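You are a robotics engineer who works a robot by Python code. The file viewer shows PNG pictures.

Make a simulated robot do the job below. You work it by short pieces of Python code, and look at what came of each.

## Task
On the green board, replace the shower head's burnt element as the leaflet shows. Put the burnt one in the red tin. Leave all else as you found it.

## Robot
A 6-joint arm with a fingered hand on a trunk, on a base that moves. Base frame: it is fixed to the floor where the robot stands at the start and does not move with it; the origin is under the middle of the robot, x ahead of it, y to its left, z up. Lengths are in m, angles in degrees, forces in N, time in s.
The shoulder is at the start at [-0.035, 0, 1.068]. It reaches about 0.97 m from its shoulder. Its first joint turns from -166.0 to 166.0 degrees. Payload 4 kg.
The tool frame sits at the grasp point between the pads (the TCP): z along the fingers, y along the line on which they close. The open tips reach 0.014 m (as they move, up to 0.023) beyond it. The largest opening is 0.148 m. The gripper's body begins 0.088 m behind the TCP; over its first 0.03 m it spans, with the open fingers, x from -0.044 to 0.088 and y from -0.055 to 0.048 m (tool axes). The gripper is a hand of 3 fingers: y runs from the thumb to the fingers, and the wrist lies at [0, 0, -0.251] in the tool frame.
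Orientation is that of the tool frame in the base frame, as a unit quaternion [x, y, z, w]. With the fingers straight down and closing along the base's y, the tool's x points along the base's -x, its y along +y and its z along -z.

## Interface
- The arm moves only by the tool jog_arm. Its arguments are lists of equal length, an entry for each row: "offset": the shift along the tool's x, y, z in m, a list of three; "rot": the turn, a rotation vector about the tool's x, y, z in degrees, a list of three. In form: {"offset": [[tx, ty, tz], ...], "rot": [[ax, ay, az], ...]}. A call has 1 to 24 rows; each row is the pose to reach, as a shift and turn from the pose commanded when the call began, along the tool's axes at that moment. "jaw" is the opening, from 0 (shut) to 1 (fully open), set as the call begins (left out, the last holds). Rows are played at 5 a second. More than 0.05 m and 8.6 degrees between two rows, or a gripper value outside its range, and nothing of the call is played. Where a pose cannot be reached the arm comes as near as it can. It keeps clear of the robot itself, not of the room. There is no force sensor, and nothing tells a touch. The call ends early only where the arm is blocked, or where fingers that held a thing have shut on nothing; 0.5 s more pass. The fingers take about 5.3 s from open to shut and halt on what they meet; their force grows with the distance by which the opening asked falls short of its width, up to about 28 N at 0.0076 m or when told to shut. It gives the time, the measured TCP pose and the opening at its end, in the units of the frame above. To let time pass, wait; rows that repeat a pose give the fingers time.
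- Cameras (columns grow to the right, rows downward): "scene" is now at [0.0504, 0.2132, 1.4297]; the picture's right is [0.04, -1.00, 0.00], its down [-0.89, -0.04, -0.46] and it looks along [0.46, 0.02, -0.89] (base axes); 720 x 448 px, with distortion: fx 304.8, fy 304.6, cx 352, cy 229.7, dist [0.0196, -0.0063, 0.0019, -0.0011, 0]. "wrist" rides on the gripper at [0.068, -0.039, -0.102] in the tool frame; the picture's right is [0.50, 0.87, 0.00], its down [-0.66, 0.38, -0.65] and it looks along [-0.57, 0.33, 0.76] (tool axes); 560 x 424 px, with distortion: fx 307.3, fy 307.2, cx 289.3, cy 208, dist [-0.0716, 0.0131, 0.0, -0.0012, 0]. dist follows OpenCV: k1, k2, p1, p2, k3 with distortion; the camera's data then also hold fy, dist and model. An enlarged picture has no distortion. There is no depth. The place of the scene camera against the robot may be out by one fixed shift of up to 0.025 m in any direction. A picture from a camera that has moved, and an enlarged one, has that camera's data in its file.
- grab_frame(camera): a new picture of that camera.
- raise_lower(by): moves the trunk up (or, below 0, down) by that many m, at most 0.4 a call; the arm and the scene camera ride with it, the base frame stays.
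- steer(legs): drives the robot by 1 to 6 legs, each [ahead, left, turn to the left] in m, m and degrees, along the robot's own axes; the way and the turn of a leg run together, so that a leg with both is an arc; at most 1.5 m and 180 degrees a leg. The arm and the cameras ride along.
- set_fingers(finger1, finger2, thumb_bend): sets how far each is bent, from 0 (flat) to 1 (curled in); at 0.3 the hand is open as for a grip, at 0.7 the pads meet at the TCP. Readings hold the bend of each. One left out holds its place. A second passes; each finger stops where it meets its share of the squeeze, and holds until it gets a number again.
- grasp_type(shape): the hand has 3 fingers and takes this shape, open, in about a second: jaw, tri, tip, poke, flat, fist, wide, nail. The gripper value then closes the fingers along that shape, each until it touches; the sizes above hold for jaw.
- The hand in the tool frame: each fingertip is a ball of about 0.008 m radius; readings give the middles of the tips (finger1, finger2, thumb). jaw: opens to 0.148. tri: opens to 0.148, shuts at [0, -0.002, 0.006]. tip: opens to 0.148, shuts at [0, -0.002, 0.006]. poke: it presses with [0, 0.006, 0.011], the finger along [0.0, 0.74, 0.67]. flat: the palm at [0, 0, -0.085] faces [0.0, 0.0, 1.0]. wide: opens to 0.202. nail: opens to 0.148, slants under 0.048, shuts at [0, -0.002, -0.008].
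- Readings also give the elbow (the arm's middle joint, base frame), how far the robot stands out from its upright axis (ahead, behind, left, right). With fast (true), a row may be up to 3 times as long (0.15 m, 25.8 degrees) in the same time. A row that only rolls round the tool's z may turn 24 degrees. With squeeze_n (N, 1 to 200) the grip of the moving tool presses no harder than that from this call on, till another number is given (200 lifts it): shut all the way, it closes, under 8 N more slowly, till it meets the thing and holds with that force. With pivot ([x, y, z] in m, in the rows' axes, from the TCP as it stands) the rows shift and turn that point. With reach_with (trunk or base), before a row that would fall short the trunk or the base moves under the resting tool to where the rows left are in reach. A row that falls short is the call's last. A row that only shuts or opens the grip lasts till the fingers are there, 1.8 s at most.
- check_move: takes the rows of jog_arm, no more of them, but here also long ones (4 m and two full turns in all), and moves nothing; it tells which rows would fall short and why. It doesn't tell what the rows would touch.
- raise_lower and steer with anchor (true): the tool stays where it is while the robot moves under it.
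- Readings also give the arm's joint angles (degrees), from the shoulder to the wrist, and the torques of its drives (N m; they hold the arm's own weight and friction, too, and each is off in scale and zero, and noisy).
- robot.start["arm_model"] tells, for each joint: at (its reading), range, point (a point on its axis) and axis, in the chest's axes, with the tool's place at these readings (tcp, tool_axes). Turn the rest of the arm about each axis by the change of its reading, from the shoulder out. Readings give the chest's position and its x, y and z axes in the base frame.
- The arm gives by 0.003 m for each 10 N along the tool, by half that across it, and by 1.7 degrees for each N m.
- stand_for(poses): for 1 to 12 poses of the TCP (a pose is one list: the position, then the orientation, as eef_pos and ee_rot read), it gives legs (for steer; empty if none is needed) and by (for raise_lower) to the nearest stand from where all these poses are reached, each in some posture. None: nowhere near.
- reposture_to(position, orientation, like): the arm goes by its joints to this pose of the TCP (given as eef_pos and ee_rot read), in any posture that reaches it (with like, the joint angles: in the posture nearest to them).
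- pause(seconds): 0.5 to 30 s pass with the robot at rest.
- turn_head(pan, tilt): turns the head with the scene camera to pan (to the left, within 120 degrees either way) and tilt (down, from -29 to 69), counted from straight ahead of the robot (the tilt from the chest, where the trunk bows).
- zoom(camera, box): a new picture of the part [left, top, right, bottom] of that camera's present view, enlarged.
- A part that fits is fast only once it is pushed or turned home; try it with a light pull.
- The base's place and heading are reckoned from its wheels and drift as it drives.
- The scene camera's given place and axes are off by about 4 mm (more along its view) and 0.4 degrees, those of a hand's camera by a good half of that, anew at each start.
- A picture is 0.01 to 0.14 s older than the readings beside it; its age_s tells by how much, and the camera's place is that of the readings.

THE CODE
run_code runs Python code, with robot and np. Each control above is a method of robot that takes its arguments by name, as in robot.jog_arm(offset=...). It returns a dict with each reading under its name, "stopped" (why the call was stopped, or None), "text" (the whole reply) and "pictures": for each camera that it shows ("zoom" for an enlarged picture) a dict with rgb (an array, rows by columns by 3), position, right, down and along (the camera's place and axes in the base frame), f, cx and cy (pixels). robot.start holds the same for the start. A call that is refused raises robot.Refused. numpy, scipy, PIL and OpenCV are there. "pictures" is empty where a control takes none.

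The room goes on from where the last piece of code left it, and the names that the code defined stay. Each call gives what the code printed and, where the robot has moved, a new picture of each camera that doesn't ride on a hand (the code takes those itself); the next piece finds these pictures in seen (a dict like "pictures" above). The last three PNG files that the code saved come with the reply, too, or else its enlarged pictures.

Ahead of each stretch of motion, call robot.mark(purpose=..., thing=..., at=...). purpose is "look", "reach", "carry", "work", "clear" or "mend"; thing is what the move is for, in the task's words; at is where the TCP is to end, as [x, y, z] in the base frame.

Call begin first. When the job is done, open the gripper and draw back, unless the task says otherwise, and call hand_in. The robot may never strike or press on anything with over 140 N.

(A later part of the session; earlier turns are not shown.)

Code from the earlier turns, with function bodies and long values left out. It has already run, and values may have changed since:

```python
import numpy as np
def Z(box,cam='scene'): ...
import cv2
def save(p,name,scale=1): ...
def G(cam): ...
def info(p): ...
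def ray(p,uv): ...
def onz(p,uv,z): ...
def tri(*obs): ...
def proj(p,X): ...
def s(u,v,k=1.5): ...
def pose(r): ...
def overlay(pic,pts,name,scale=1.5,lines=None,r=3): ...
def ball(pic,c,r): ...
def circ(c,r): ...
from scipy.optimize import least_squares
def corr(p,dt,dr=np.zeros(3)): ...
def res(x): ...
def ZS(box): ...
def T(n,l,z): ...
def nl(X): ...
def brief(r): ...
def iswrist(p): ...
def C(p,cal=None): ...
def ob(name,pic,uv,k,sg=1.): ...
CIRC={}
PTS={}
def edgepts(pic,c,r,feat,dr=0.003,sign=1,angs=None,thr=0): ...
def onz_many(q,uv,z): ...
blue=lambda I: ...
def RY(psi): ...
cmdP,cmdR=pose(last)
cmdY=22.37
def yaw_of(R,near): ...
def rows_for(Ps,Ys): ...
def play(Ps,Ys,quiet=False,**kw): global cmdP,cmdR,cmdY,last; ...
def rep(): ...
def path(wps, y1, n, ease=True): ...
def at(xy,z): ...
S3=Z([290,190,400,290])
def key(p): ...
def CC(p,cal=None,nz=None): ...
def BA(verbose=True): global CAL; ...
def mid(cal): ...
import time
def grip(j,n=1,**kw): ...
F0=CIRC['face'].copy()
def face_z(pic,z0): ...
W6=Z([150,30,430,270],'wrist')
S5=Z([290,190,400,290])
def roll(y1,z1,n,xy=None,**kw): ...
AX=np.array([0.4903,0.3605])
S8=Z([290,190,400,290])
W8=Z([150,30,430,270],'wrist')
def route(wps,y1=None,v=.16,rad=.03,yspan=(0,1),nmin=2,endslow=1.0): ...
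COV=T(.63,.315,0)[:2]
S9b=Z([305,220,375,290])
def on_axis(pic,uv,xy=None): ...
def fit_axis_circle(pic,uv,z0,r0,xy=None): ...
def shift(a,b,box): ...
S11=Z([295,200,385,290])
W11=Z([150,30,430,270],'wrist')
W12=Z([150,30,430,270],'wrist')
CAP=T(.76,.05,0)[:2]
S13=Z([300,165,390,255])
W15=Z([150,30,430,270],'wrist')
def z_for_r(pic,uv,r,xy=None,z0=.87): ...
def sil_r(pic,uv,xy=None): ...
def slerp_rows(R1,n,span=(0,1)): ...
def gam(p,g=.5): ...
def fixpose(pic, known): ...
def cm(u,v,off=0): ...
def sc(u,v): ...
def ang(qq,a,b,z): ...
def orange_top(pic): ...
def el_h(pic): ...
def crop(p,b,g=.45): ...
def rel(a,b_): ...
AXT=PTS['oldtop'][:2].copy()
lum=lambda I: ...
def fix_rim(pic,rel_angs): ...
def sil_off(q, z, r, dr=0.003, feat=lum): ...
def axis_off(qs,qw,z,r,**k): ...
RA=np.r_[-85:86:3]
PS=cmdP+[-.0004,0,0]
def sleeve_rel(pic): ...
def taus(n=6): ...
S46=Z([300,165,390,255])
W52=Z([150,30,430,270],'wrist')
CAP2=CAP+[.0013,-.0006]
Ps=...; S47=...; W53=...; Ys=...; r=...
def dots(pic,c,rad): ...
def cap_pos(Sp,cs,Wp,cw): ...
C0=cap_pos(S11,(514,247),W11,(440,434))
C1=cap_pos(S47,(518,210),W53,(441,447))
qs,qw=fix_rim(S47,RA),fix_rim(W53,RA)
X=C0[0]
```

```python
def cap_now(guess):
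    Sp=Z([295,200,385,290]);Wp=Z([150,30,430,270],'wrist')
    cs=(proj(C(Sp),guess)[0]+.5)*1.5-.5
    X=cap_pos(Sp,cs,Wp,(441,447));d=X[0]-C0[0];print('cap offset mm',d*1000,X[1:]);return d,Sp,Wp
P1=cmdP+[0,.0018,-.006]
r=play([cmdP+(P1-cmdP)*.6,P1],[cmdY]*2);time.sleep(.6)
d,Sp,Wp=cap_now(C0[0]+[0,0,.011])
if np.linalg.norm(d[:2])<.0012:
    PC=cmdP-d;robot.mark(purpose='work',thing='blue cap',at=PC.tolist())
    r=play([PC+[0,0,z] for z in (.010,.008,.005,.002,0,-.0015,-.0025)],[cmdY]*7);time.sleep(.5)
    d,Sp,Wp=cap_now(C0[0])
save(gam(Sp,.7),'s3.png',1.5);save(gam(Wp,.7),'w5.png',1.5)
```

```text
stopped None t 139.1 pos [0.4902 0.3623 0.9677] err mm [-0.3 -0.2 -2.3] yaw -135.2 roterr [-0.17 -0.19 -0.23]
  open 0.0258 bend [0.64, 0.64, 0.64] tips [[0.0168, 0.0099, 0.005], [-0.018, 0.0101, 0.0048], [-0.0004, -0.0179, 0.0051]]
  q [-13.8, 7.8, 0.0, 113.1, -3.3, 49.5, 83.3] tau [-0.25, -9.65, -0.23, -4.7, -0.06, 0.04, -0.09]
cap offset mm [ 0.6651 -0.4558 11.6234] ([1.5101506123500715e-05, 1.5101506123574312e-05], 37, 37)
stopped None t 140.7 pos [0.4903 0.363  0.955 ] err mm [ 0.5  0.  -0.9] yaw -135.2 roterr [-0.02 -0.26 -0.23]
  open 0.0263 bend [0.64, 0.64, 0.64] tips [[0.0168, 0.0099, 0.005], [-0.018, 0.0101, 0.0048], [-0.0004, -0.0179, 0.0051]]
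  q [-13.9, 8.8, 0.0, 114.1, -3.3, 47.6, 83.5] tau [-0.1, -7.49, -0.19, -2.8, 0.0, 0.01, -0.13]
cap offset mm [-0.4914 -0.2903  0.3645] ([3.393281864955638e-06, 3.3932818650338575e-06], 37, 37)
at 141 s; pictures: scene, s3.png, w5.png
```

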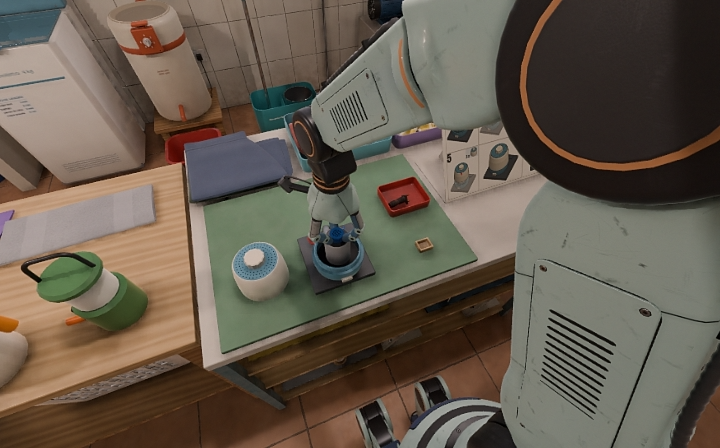

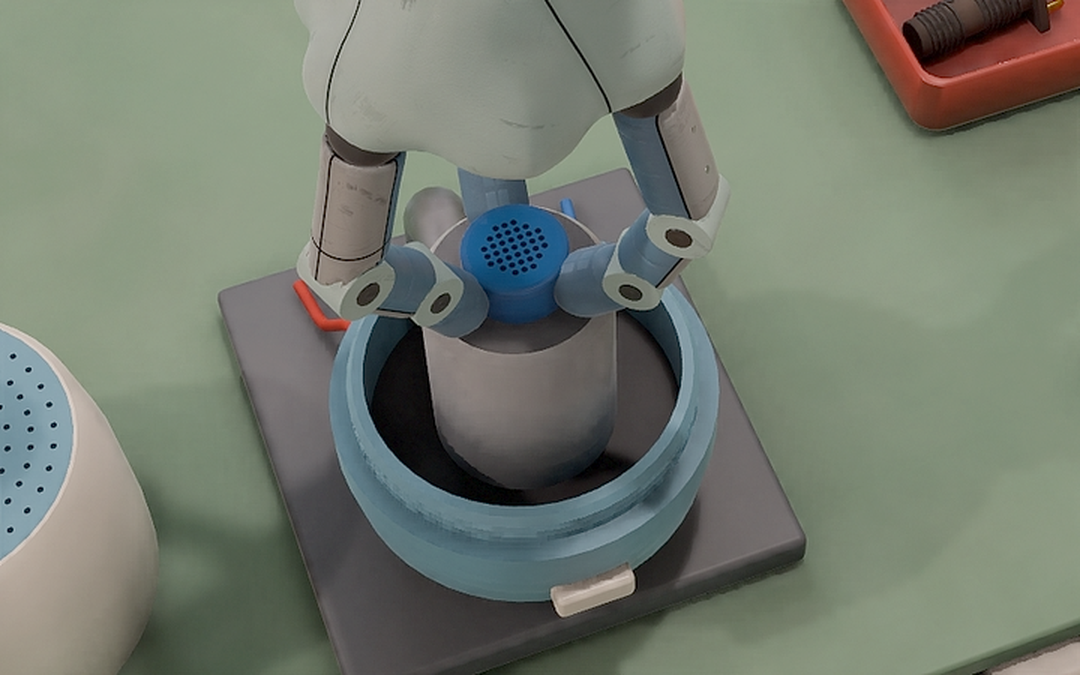

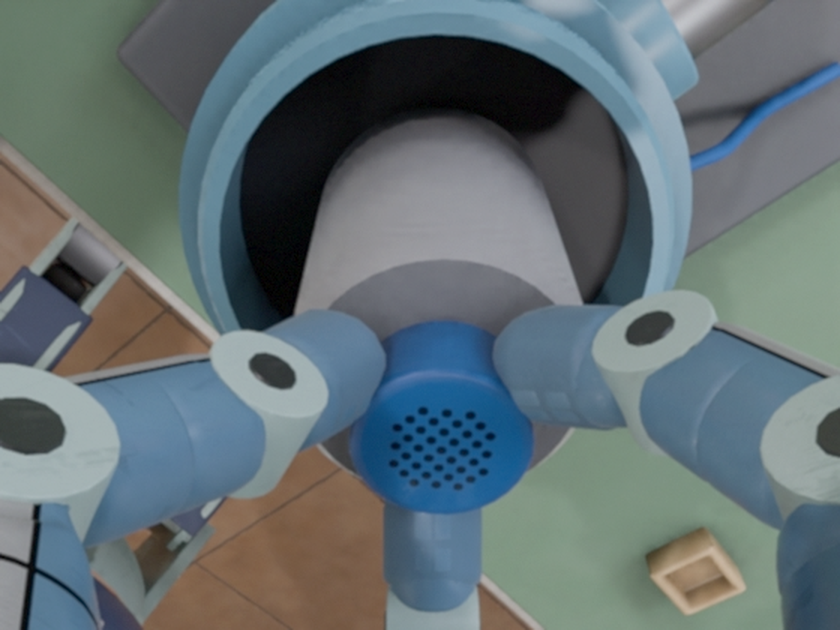

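```python
robot.mark(purpose='clear',thing='blue cap',at=at(PC,1.01).tolist())
r=play([cmdP,cmdP+[0,0,.001],cmdP+[0,0,.002],cmdP+[0,0,.004]],[cmdY]*4,jaw=.056/.148);time.sleep(.8)
d,Sp,Wp=cap_now(C0[0])
b4=(170,60,420,350);save(np.hstack([crop(W11,b4,.7),crop(W12,b4,.7),crop(Wp,b4,.7)]),'cmp.png',2.1)
b5=(260,110,430,260);save(np.hstack([crop(S11,b5,.7),crop(Sp,b5,.7)]),'cmp2.png',4)
print(shift(S11,Sp,(305,135,382,200)),shift(S11,Sp,(220,320,480,420)))
print('first grip: cap',shift(W11,W12,(245,245,342,335)),'rim',shift(W11,W12,(120,0,470,110)))
```

```text
stopped None t 143.2 pos [0.4908 0.3639 0.9581] err mm [ 1.   0.9 -1.8] yaw -135.2 roterr [-0.12 -0.3  -0.23]
  open 0.0564 bend [0.55, 0.55, 0.55] tips [[0.0309, 0.0172, 0.0059], [-0.0308, 0.0179, 0.0057], [-0.0004, -0.0359, 0.0058]]
  q [-13.8, 8.7, 0.0, 113.8, -3.3, 47.9, 83.4] tau [0.13, -9.59, -0.65, -4.32, -0.03, 0.12, -0.09]
cap offset mm [-0.4822 -0.2317  0.0672] ([1.0311262801715897e-05, 1.0311262801602542e-05], 37, 37)
((0.842067051039102, 0.5584562095781749), 1.0764983516600397) ((0.1606310491899876, -0.07690782400117513), 0.9612164638660572)
first grip: cap ((1.650183432283903, 0.47218116181852565), 0.6969689514372084) rim ((0.21406441075811244, 0.22828173336341706), 0.9520712675871672)
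at 143 s; pictures: scene, cmp.png, cmp2.png
```

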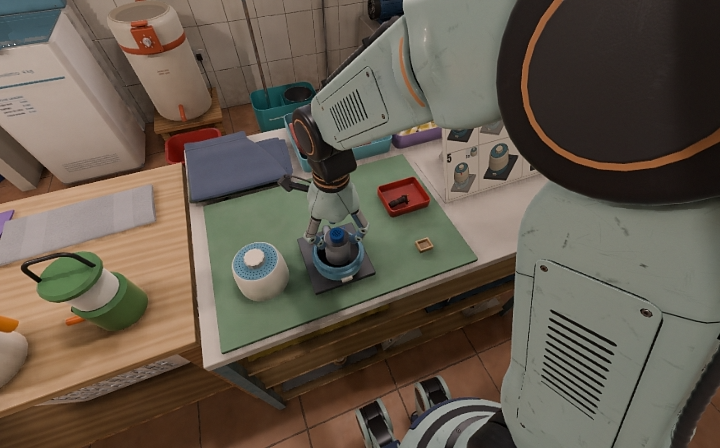

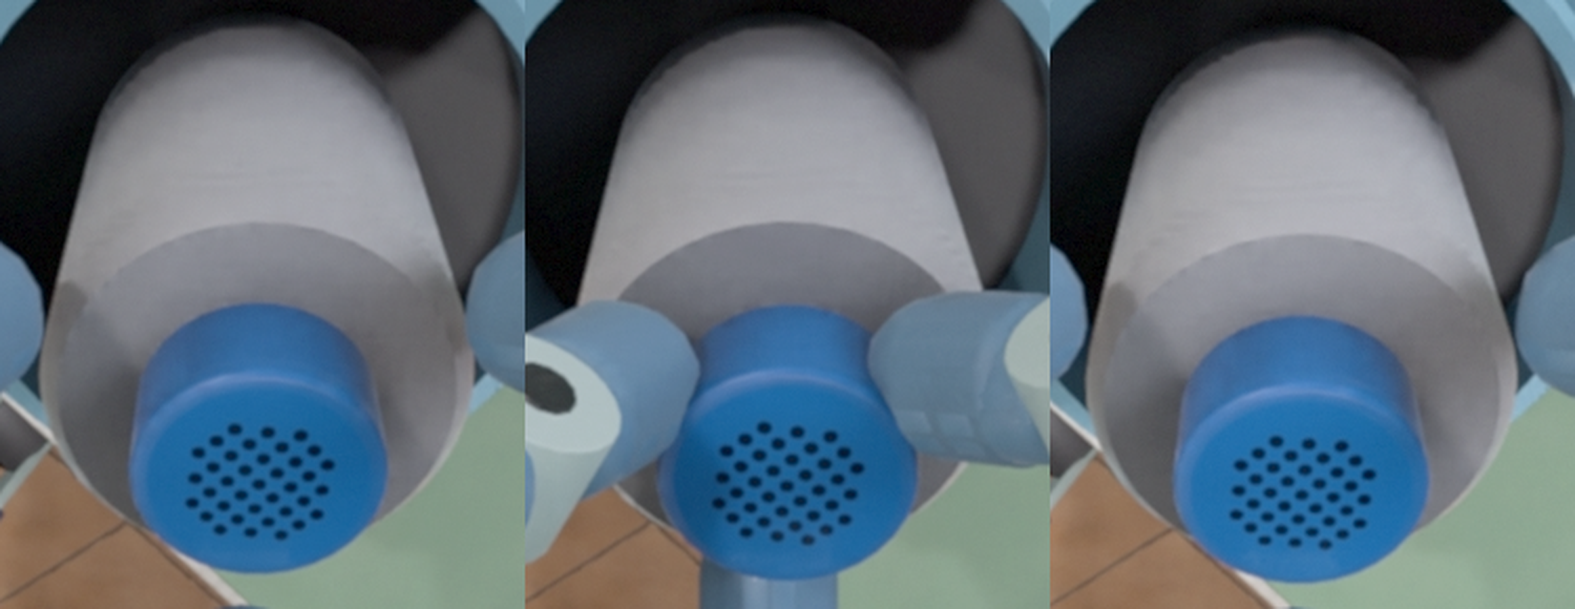

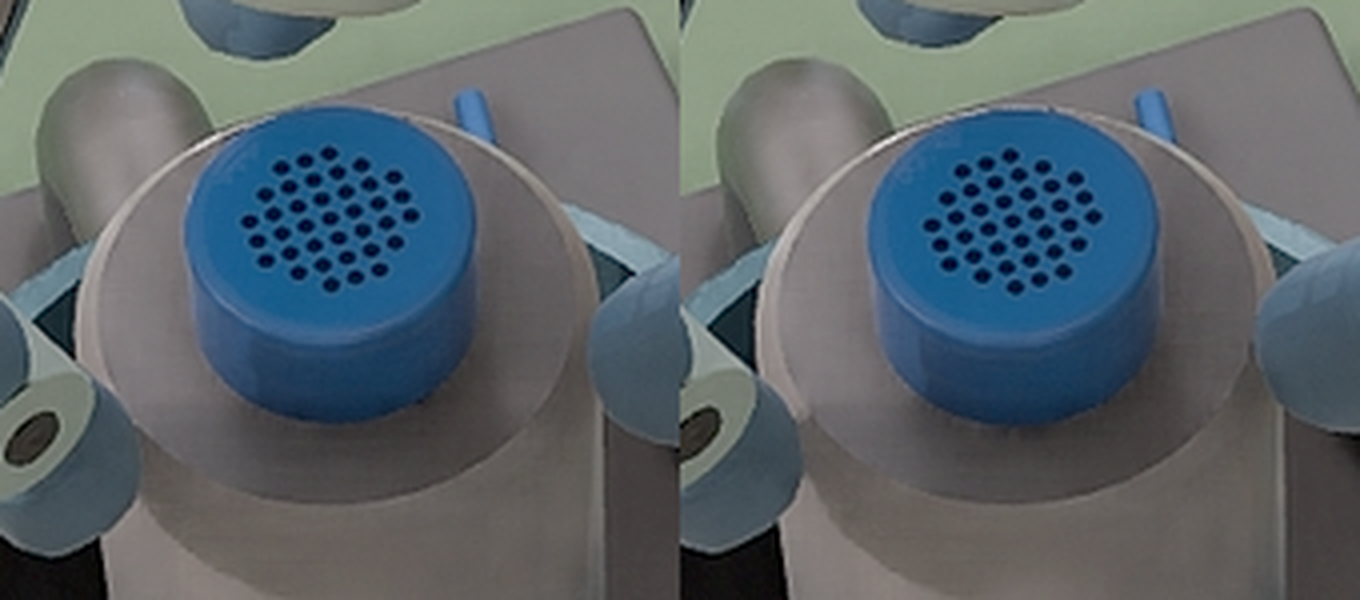

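```python
robot.mark(purpose='reach',thing='shower head cover',at=at(COV,.9125).tolist())
Ps,_=route([at(PC,1.01),at(COV,1.01),at(COV,.916)],v=.12,rad=[.035,.06],nmin=19)
n=len(Ps);u=np.clip((np.arange(1,n+1)/n-.12)/.76,0,1);e=(.5-.5*np.cos(np.pi*u))*.5+.5*u
Ys=[float(cmdY+(114.3-cmdY)*x) for x in e];print(np.abs(np.diff(Ys)).max())
r=play(Ps,Ys,fast=True,jaw=.062/.148,squeeze_n=200)
time.sleep(.8)
W54=Z([150,30,430,270],'wrist');save(W54,'w5.png',1.5)
S48=Z([195,185,395,310]);save(S48,'s3.png',1.5)
S49=Z([305,220,375,290]);save(S49,'s4.png',1.5)
print('sleeve',shift(S9b,S49,(250,140,435,300)),'housing',shift(S9b,S49,(200,290,520,420)))
```

```text
22.165085280062996
stopped None t 147.4 pos [0.4557 0.5374 0.9152] err mm [ 0.7 -0.3 -0.8] yaw 114.3 roterr [ 0.25 -0.03  0.04]
  open 0.0616 bend [0.54, 0.53, 0.53] tips [[0.0331, 0.0188, 0.0063], [-0.0345, 0.0194, 0.0066], [-0.0001, -0.0391, 0.0057]]
  q [-31.8, 25.9, 0.0, 95.3, -6.5, 50.3, -146.3] tau [-0.85, -13.02, -0.75, -4.23, -0.11, -0.03, -0.06]
sleeve ((-0.057763606266647116, -0.09512947460362398), 0.7440991806487243) housing ((-0.11925980942402248, 0.4196938224477975), 0.9517242466961896)
at 147 s; pictures: scene, w5.png, s3.png, s4.png
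```

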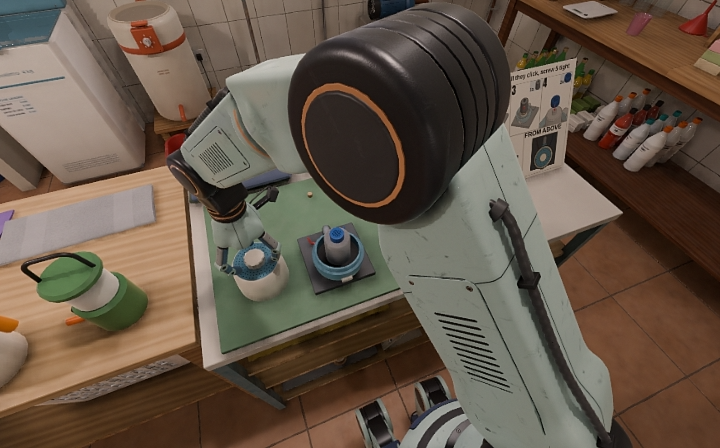

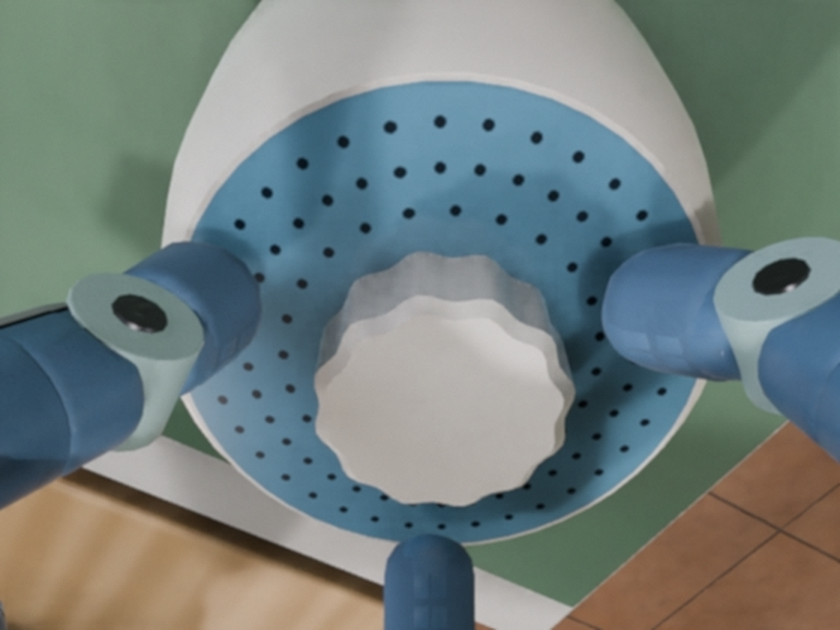

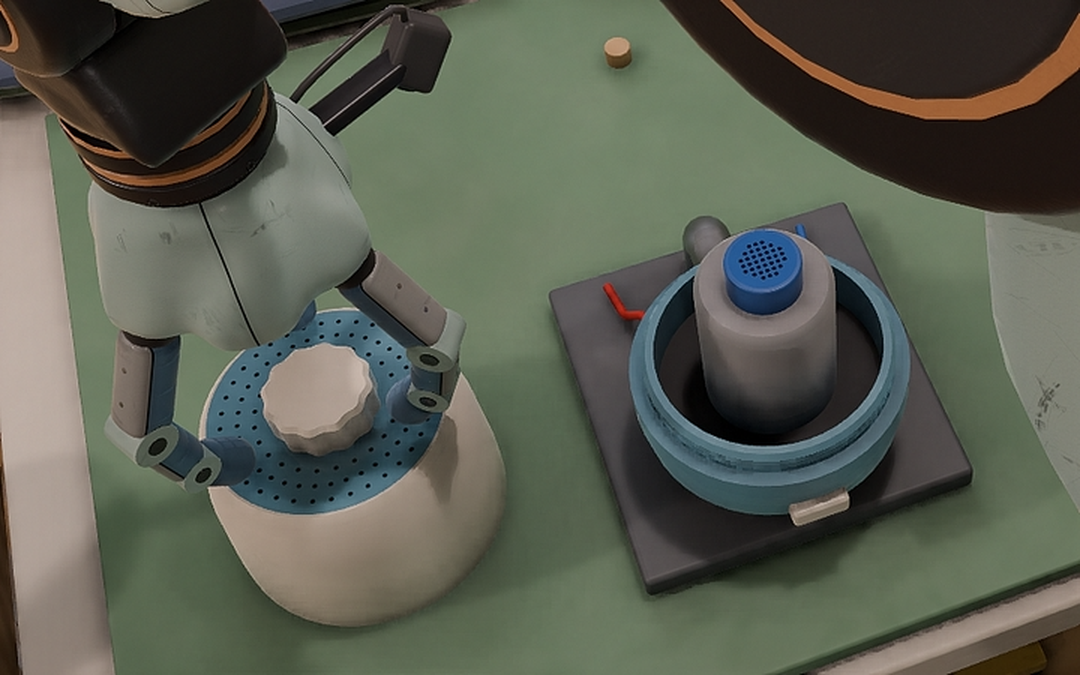

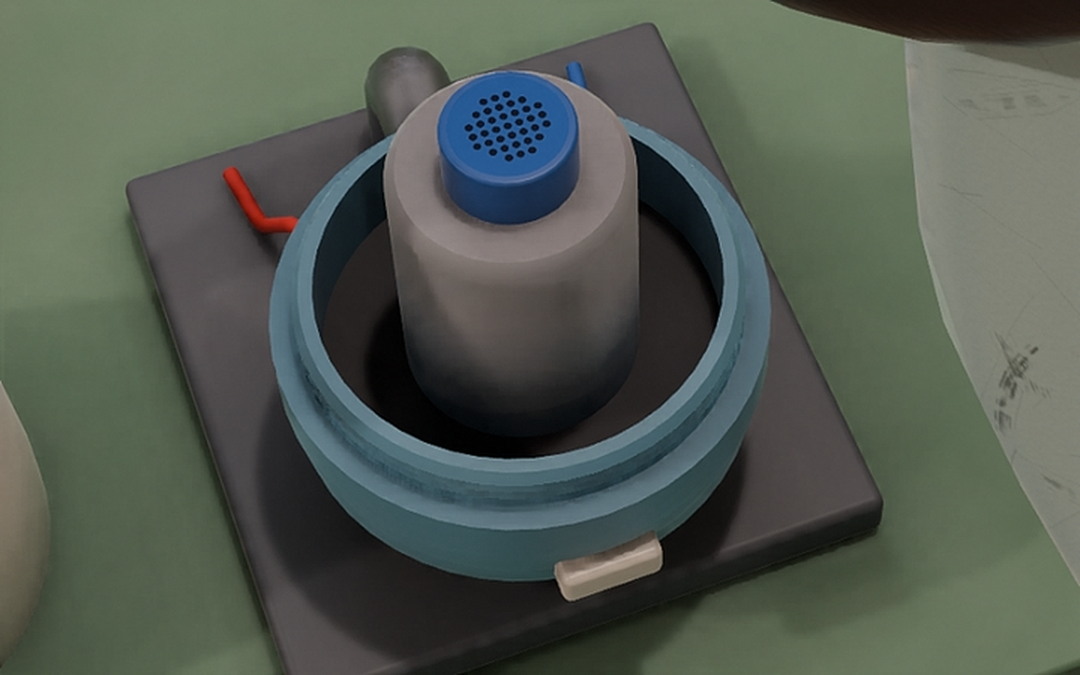

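```python
COV2=COV+[-.0009,-.0012]
r=play([at(COV2,.9135)]+[at(COV2,.9125)]*7,[cmdY]*8,jaw=0)
if 0.033<r['opening']<0.042:
    AX6=np.array([.4903,.3612])
    robot.mark(purpose='carry',thing='shower head cover',at=at(AX6,.992).tolist())
    Ps,Ys=route([at(COV2,1.098),at(AX6,1.098),at(AX6,1.006)],v=.11,rad=[.06,.035])
    r=play(Ps,Ys)
    time.sleep(.8)
    S50=Z([290,190,400,290]);save(S50,'s3.png',1.5)
    W55=Z([150,30,430,270],'wrist');save(W55,'w5.png',1.5)
    W56=G('wrist');save(W56,'w4.png',1.5)
```

```text
stopped None t 149.5 pos [0.4538 0.5374 0.9101] err mm [-0.3  0.9 -2.4] yaw 114.1 roterr [ 0.29 -0.19 -0.22]
  open 0.0389 bend [0.61, 0.62, 0.59] tips [[0.0215, 0.0126, 0.0049], [-0.0204, 0.0119, 0.0036], [-0.0004, -0.0262, 0.0043]]
  q [-32.0, 26.0, 0.0, 96.0, -6.7, 49.6, -145.9] tau [-1.0, -13.31, -0.57, -4.36, -0.03, 0.07, -0.13]
stopped None t 154.1 pos [0.4911 0.3614 1.0042] err mm [ 0.8  0.2 -1.8] yaw 114.2 roterr [-0.   -0.   -0.06]
  open 0.0393 bend [0.61, 0.62, 0.59] tips [[0.0215, 0.0126, 0.0049], [-0.0204, 0.0119, 0.0036], [-0.0004, -0.0262, 0.0043]]
  q [-13.8, 4.9, 0.0, 110.4, -2.9, 55.3, -166.6] tau [-0.14, -9.55, -0.42, -4.78, -0.1, 0.05, -0.05]
at 154 s; pictures: scene, s3.png, w5.png, w4.png
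```

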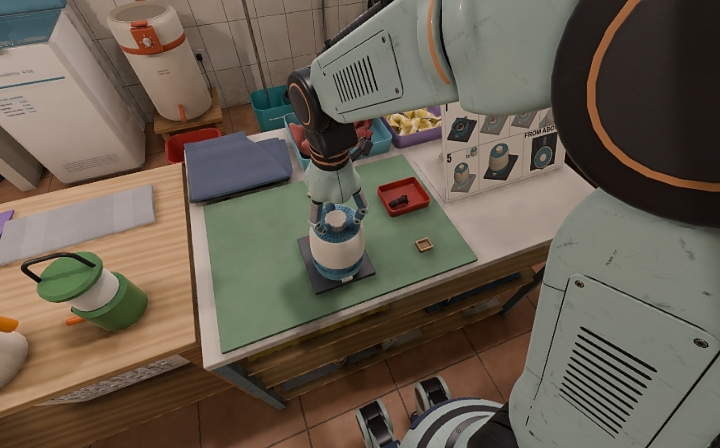

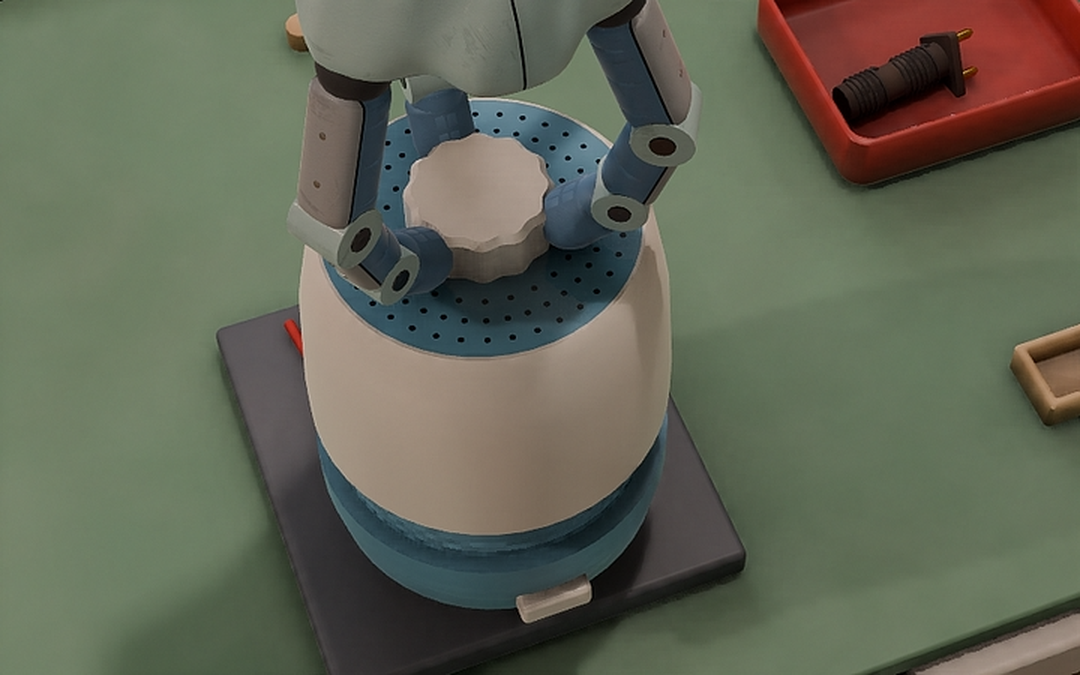

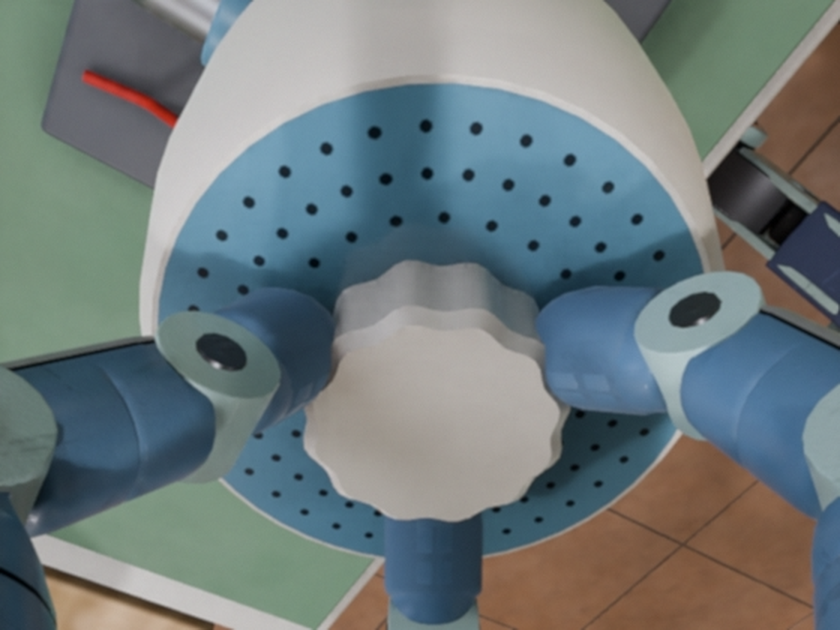

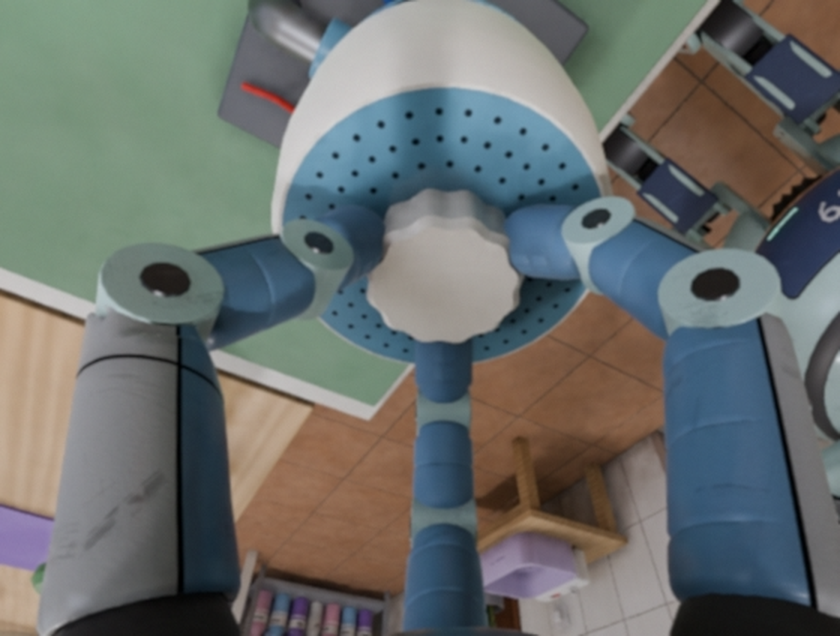

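```python
RF=CIRC['face'][3]
RED=onz(C(S9b),s(230,171),PTS['redend'][2])
def cover_pos(Sp,Wp,red_uv,z0):
    c=at(AXT,z0);qs,qw=C(Sp),C(Wp);a0=np.degrees(np.arctan2(*(qw['position'][:2]-AXT)[::-1]))
    us=edgepts(Sp,c,RF,blue,sign=-1,thr=2,dr=.003,angs=np.r_[160:275:3,325:362:3])
    uw=edgepts(Wp,c,RF,blue,sign=-1,thr=2,dr=.004,angs=a0+np.r_[-52:50:3,140:165:3,195:220:3])
    def f(x):
        c=x[:3];q=corr(qw,x[3:])
        return np.r_[(np.linalg.norm(onz_many(qs,us,c[2])[:,:2]-c[:2],axis=1)-RF)/.0003,(np.linalg.norm(onz_many(q,uw,c[2])[:,:2]-c[:2],axis=1)-RF)/.0003,(proj(q,RED)[0]-s(*red_uv))/.5,x[3:]/.002]
    o=least_squares(f,np.r_[c,0,0,0],x_scale=.001,loss='soft_l1');return (o.x[:3]-at(AXT,CIRC['face'][2]))*1000,o.x[3:]*1000
zf0=CIRC['face'][2]
print(cover_pos(S5,W6,(63,87),zf0+.0027));print(cover_pos(S8,W8,(68,84),zf0+.0055));cn=cover_pos(S50,W55,(85,76),zf0+.022);print(cn)
c=at(AXT,zf0)+cn[0]/1000
overlay(C(S50),None,'a.png',2,lines=[circ(c,RF),circ(c-[0,0,zf0-CIRC['seam'][2]],.0575)])
overlay(C(S3),None,'b.png',2,lines=[circ(at(AXT,zf0),RF),circ(at(AXT,CIRC['seam'][2]),.0575)])
```

```text
(array([0.3419, 0.1122, 1.7117]), array([ 0.5945,  0.1844, -0.3885]))
(array([0.2746, 0.0741, 4.6447]), array([ 0.2861, -0.4506, -1.0828]))
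(array([ 1.9544, -0.6794, 21.5679]), array([ 0.0748, -0.5614, -1.5891]))
at 154 s; pictures: a.png, b.png
```

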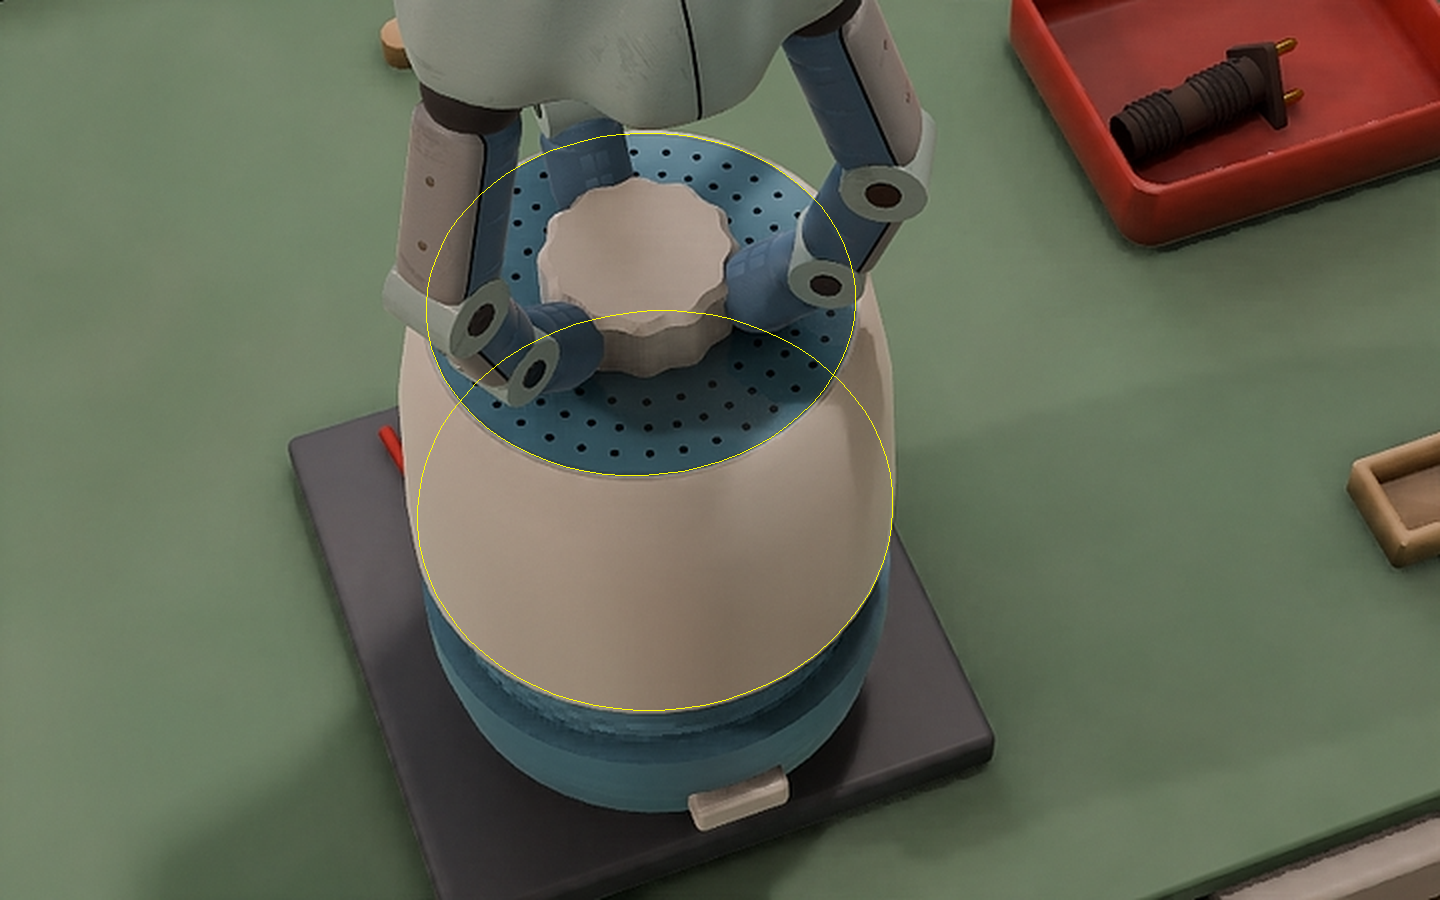

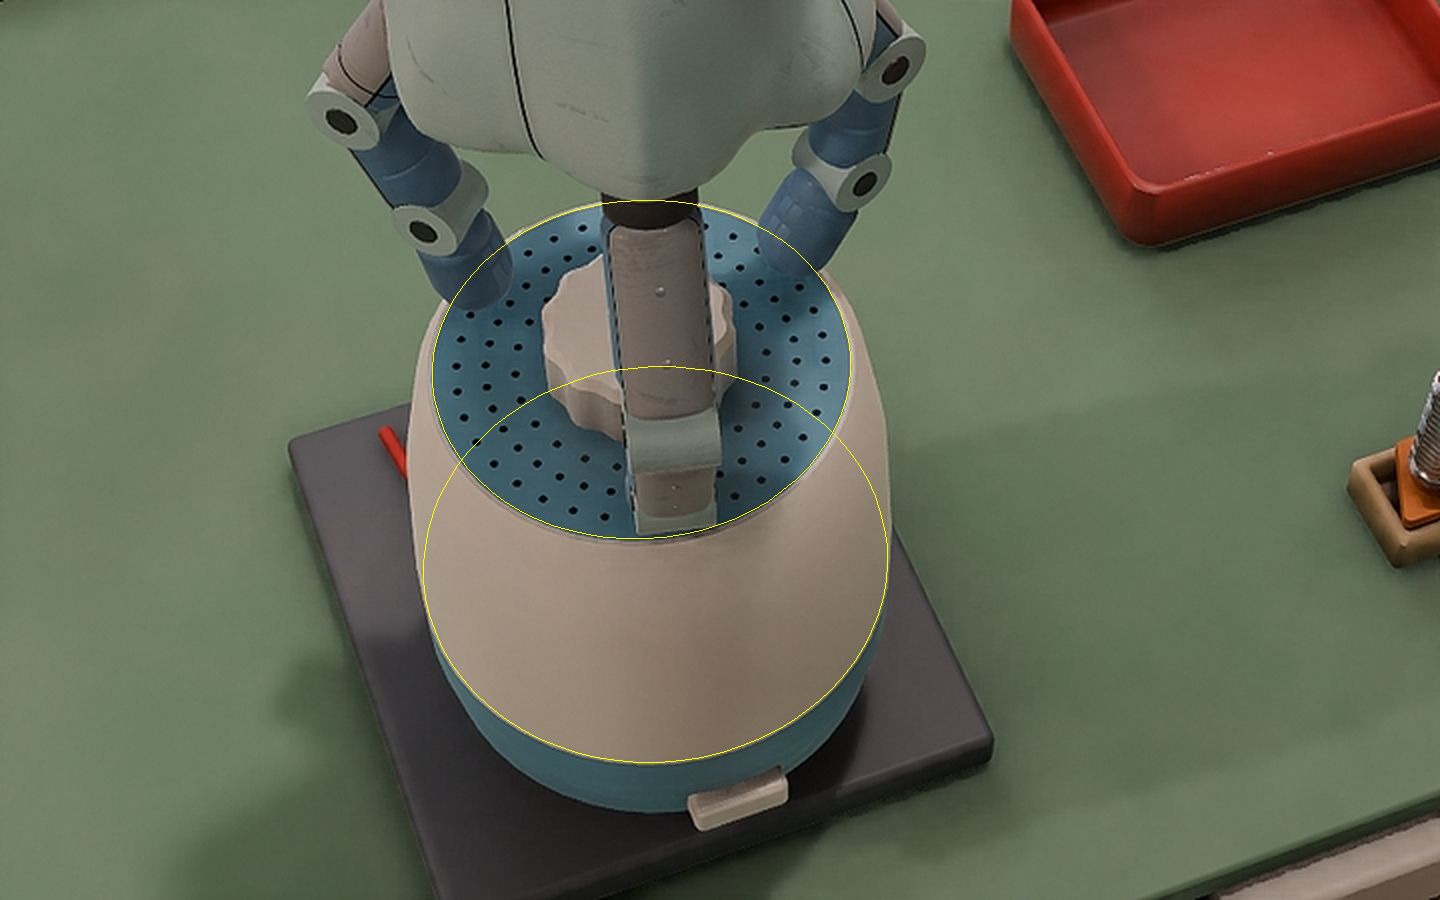

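```python
PV=cmdP+[-.0012,.0007,0]
r=play([at(PV,z) for z in (1.003,.999,.996,.993,.9905,.9885)],[cmdY]*6)
time.sleep(.5)
S51=Z([290,190,400,290]);save(S51,'s3.png',1.5);print('rise',face_z(S51,F0[2]+.006)-face_z(S3,F0[2]))
W57=Z([150,30,430,270],'wrist');save(W57,'w5.png',1.5)
```

```text
stopped None t 155.6 pos [0.4892 0.3614 0.9876] err mm [ 0.1 -0.5 -0.9] yaw 114.2 roterr [-0.06 -0.1  -0.06]
  open 0.0392 bend [0.61, 0.62, 0.59] tips [[0.0215, 0.0126, 0.0049], [-0.0202, 0.0118, 0.0054], [-0.0004, -0.0262, 0.0043]]
  q [-14.0, 6.0, 0.0, 111.8, -3.1, 52.7, -166.2] tau [-0.67, -9.48, -0.47, -4.88, 0.06, 0.01, -0.06]
rise 0.006303547674079701
at 156 s; pictures: scene, s3.png, w5.png
```

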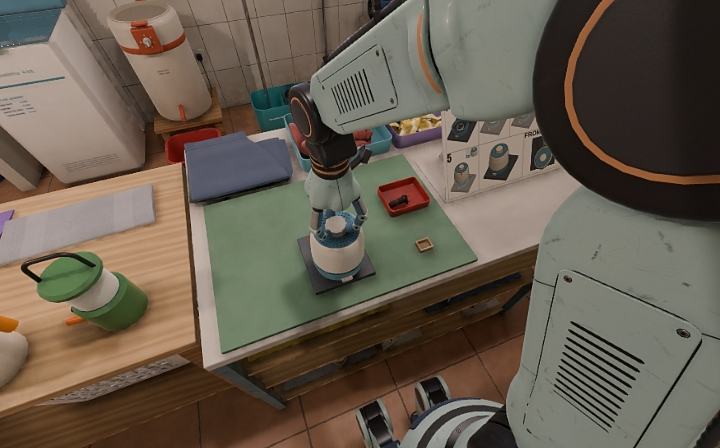

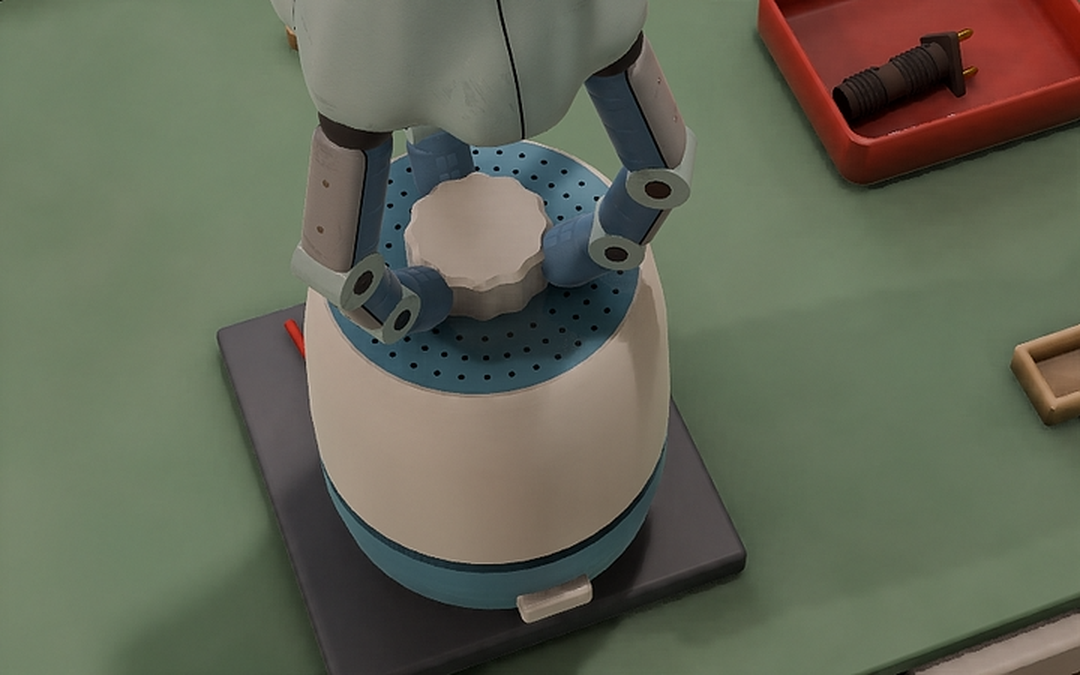

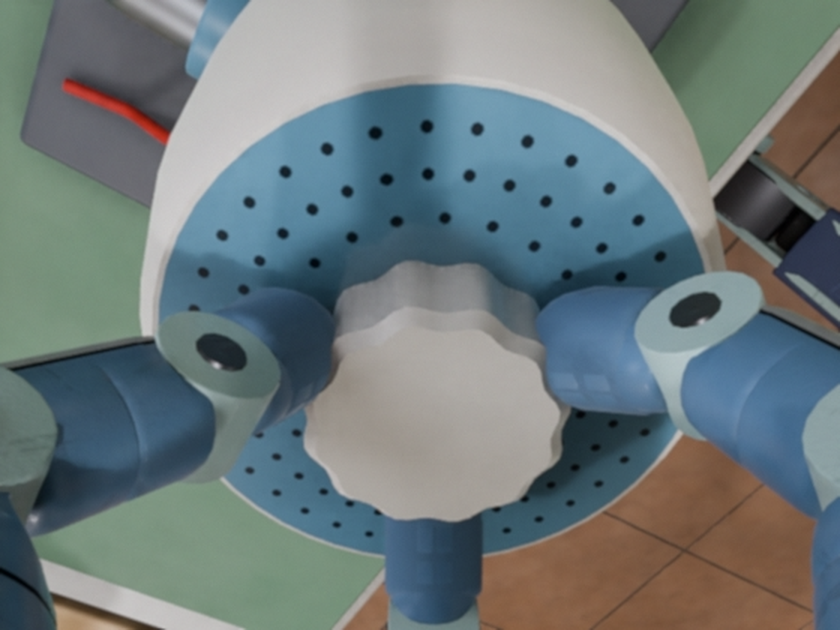

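```python
robot.mark(purpose='work',thing='shower head cover',at=at(AX,.984).tolist())
def rise(g):
    Sp=Z([290,190,400,290]);v=face_z(Sp,F0[2]+g)-face_z(S3,F0[2]);print('rise mm',round(v*1000,2),'plate shift',shift(S3,Sp,(430,310,510,410))[0]);save(Sp,'s3.png',1.5);return v,Sp
Y2=cmdY
ang_=np.array([0,3,9,17,25,33,41,49,57,65,73,81,88]);zz=np.r_[.9872,.9864,.9862-.003*ang_[2:]/360]
r=play([at(PV[:2]+(AX-PV[:2])*a/110,z) for a,z in zip(ang_,zz)],[float(Y2-a) for a in ang_])
time.sleep(.3);v,S52=rise(.0055)
W58=Z([150,30,430,270],'wrist');save(W58,'w5.png',1.5)
```

```text
stopped None t 158.7 pos [0.493  0.3622 0.9863] err mm [2.9 1.4 0.8] yaw 26.1 roterr [ 0.1  -0.45 -0.17]
  open 0.0394 bend [0.61, 0.62, 0.59] tips [[0.0215, 0.0126, 0.0049], [-0.0202, 0.0118, 0.0054], [-0.0004, -0.0262, 0.0043]]
  q [-13.8, 6.1, 0.0, 112.0, -3.0, 52.0, -78.5] tau [-0.14, -6.58, -0.48, -1.0, 0.31, 1.37, 0.01]
rise mm 5.46 plate shift (0.7687600188523405, 0.006386906190449793)
at 159 s; pictures: scene, s3.png, w5.png
```

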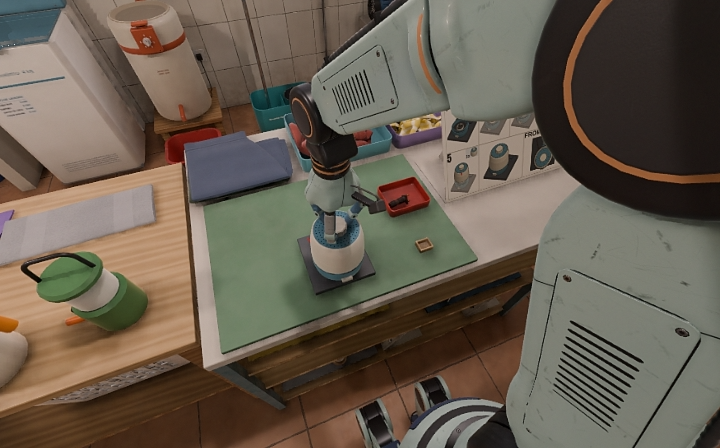

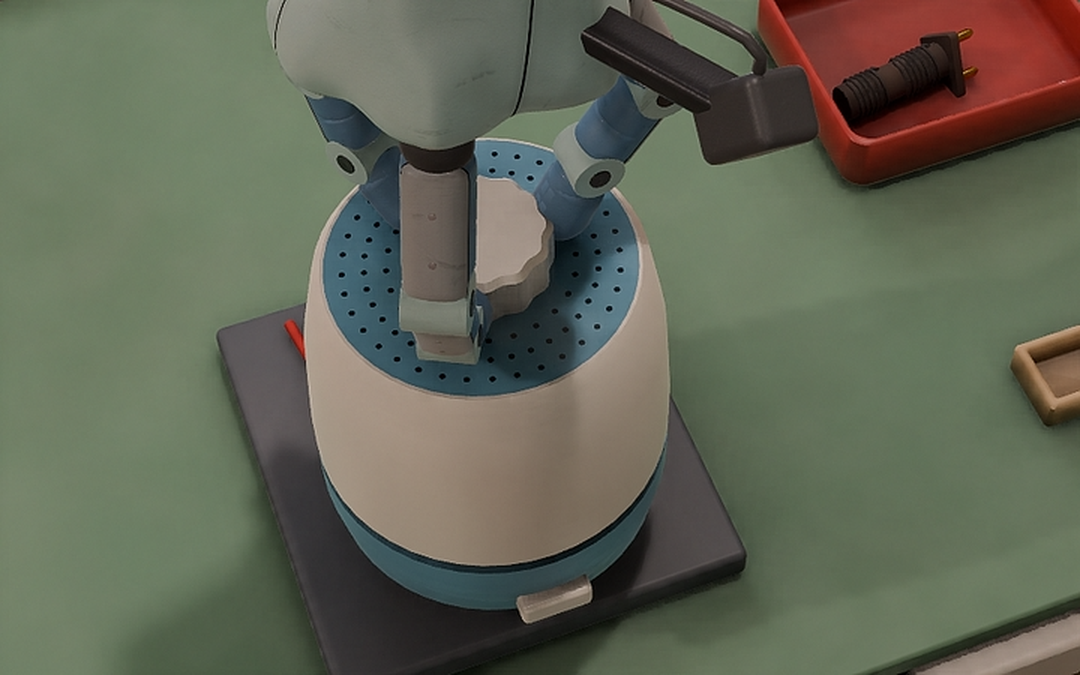

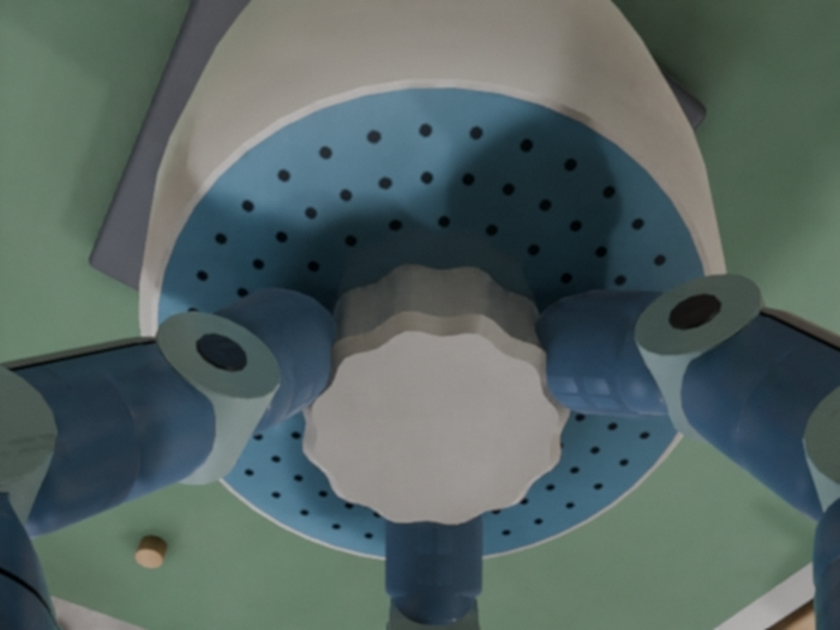

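```python
def screw(y1,n,ecc=0.,ph=0.,dz=0.,**kw):
    u=np.arange(1,n+1)/n; e=(.5-.5*np.cos(np.pi*u))*.5+.5*u
    Ys=[float(cmdY+(y1-cmdY)*x) for x in e]
    Ps=[at(AX+ecc*np.array([np.cos(np.radians(y+ph)),np.sin(np.radians(y+ph))]),cmdP[2]+.003*(y-cmdY)/360+dz*x) for y,x in zip(Ys,e)]
    return play(Ps,Ys,**kw)
r=screw(-215.7,16,ecc=.0013,ph=10,dz=.001,fast=True)
time.sleep(.3);v,S53=rise(.0035)
W59=Z([150,30,430,270],'wrist');save(W59,'w5.png',1.5)
```

```text
stopped None t 162.2 pos [0.489  0.3627 0.9852] err mm [-0.1  1.6  0.8] yaw -215.9 roterr [ 0.29 -0.21 -0.19]
  open 0.0395 bend [0.61, 0.63, 0.59] tips [[0.0215, 0.0126, 0.0049], [-0.0191, 0.0113, 0.0037], [-0.0004, -0.0262, 0.0043]]
  q [-13.8, 6.0, 0.0, 112.5, -2.8, 51.7, 163.5] tau [-0.5, -7.42, -0.54, -3.33, -0.2, 0.15, -0.09]
rise mm 3.46 plate shift (0.11101757216101049, -0.10678940792274005)
at 162 s; pictures: scene, s3.png, w5.png
```

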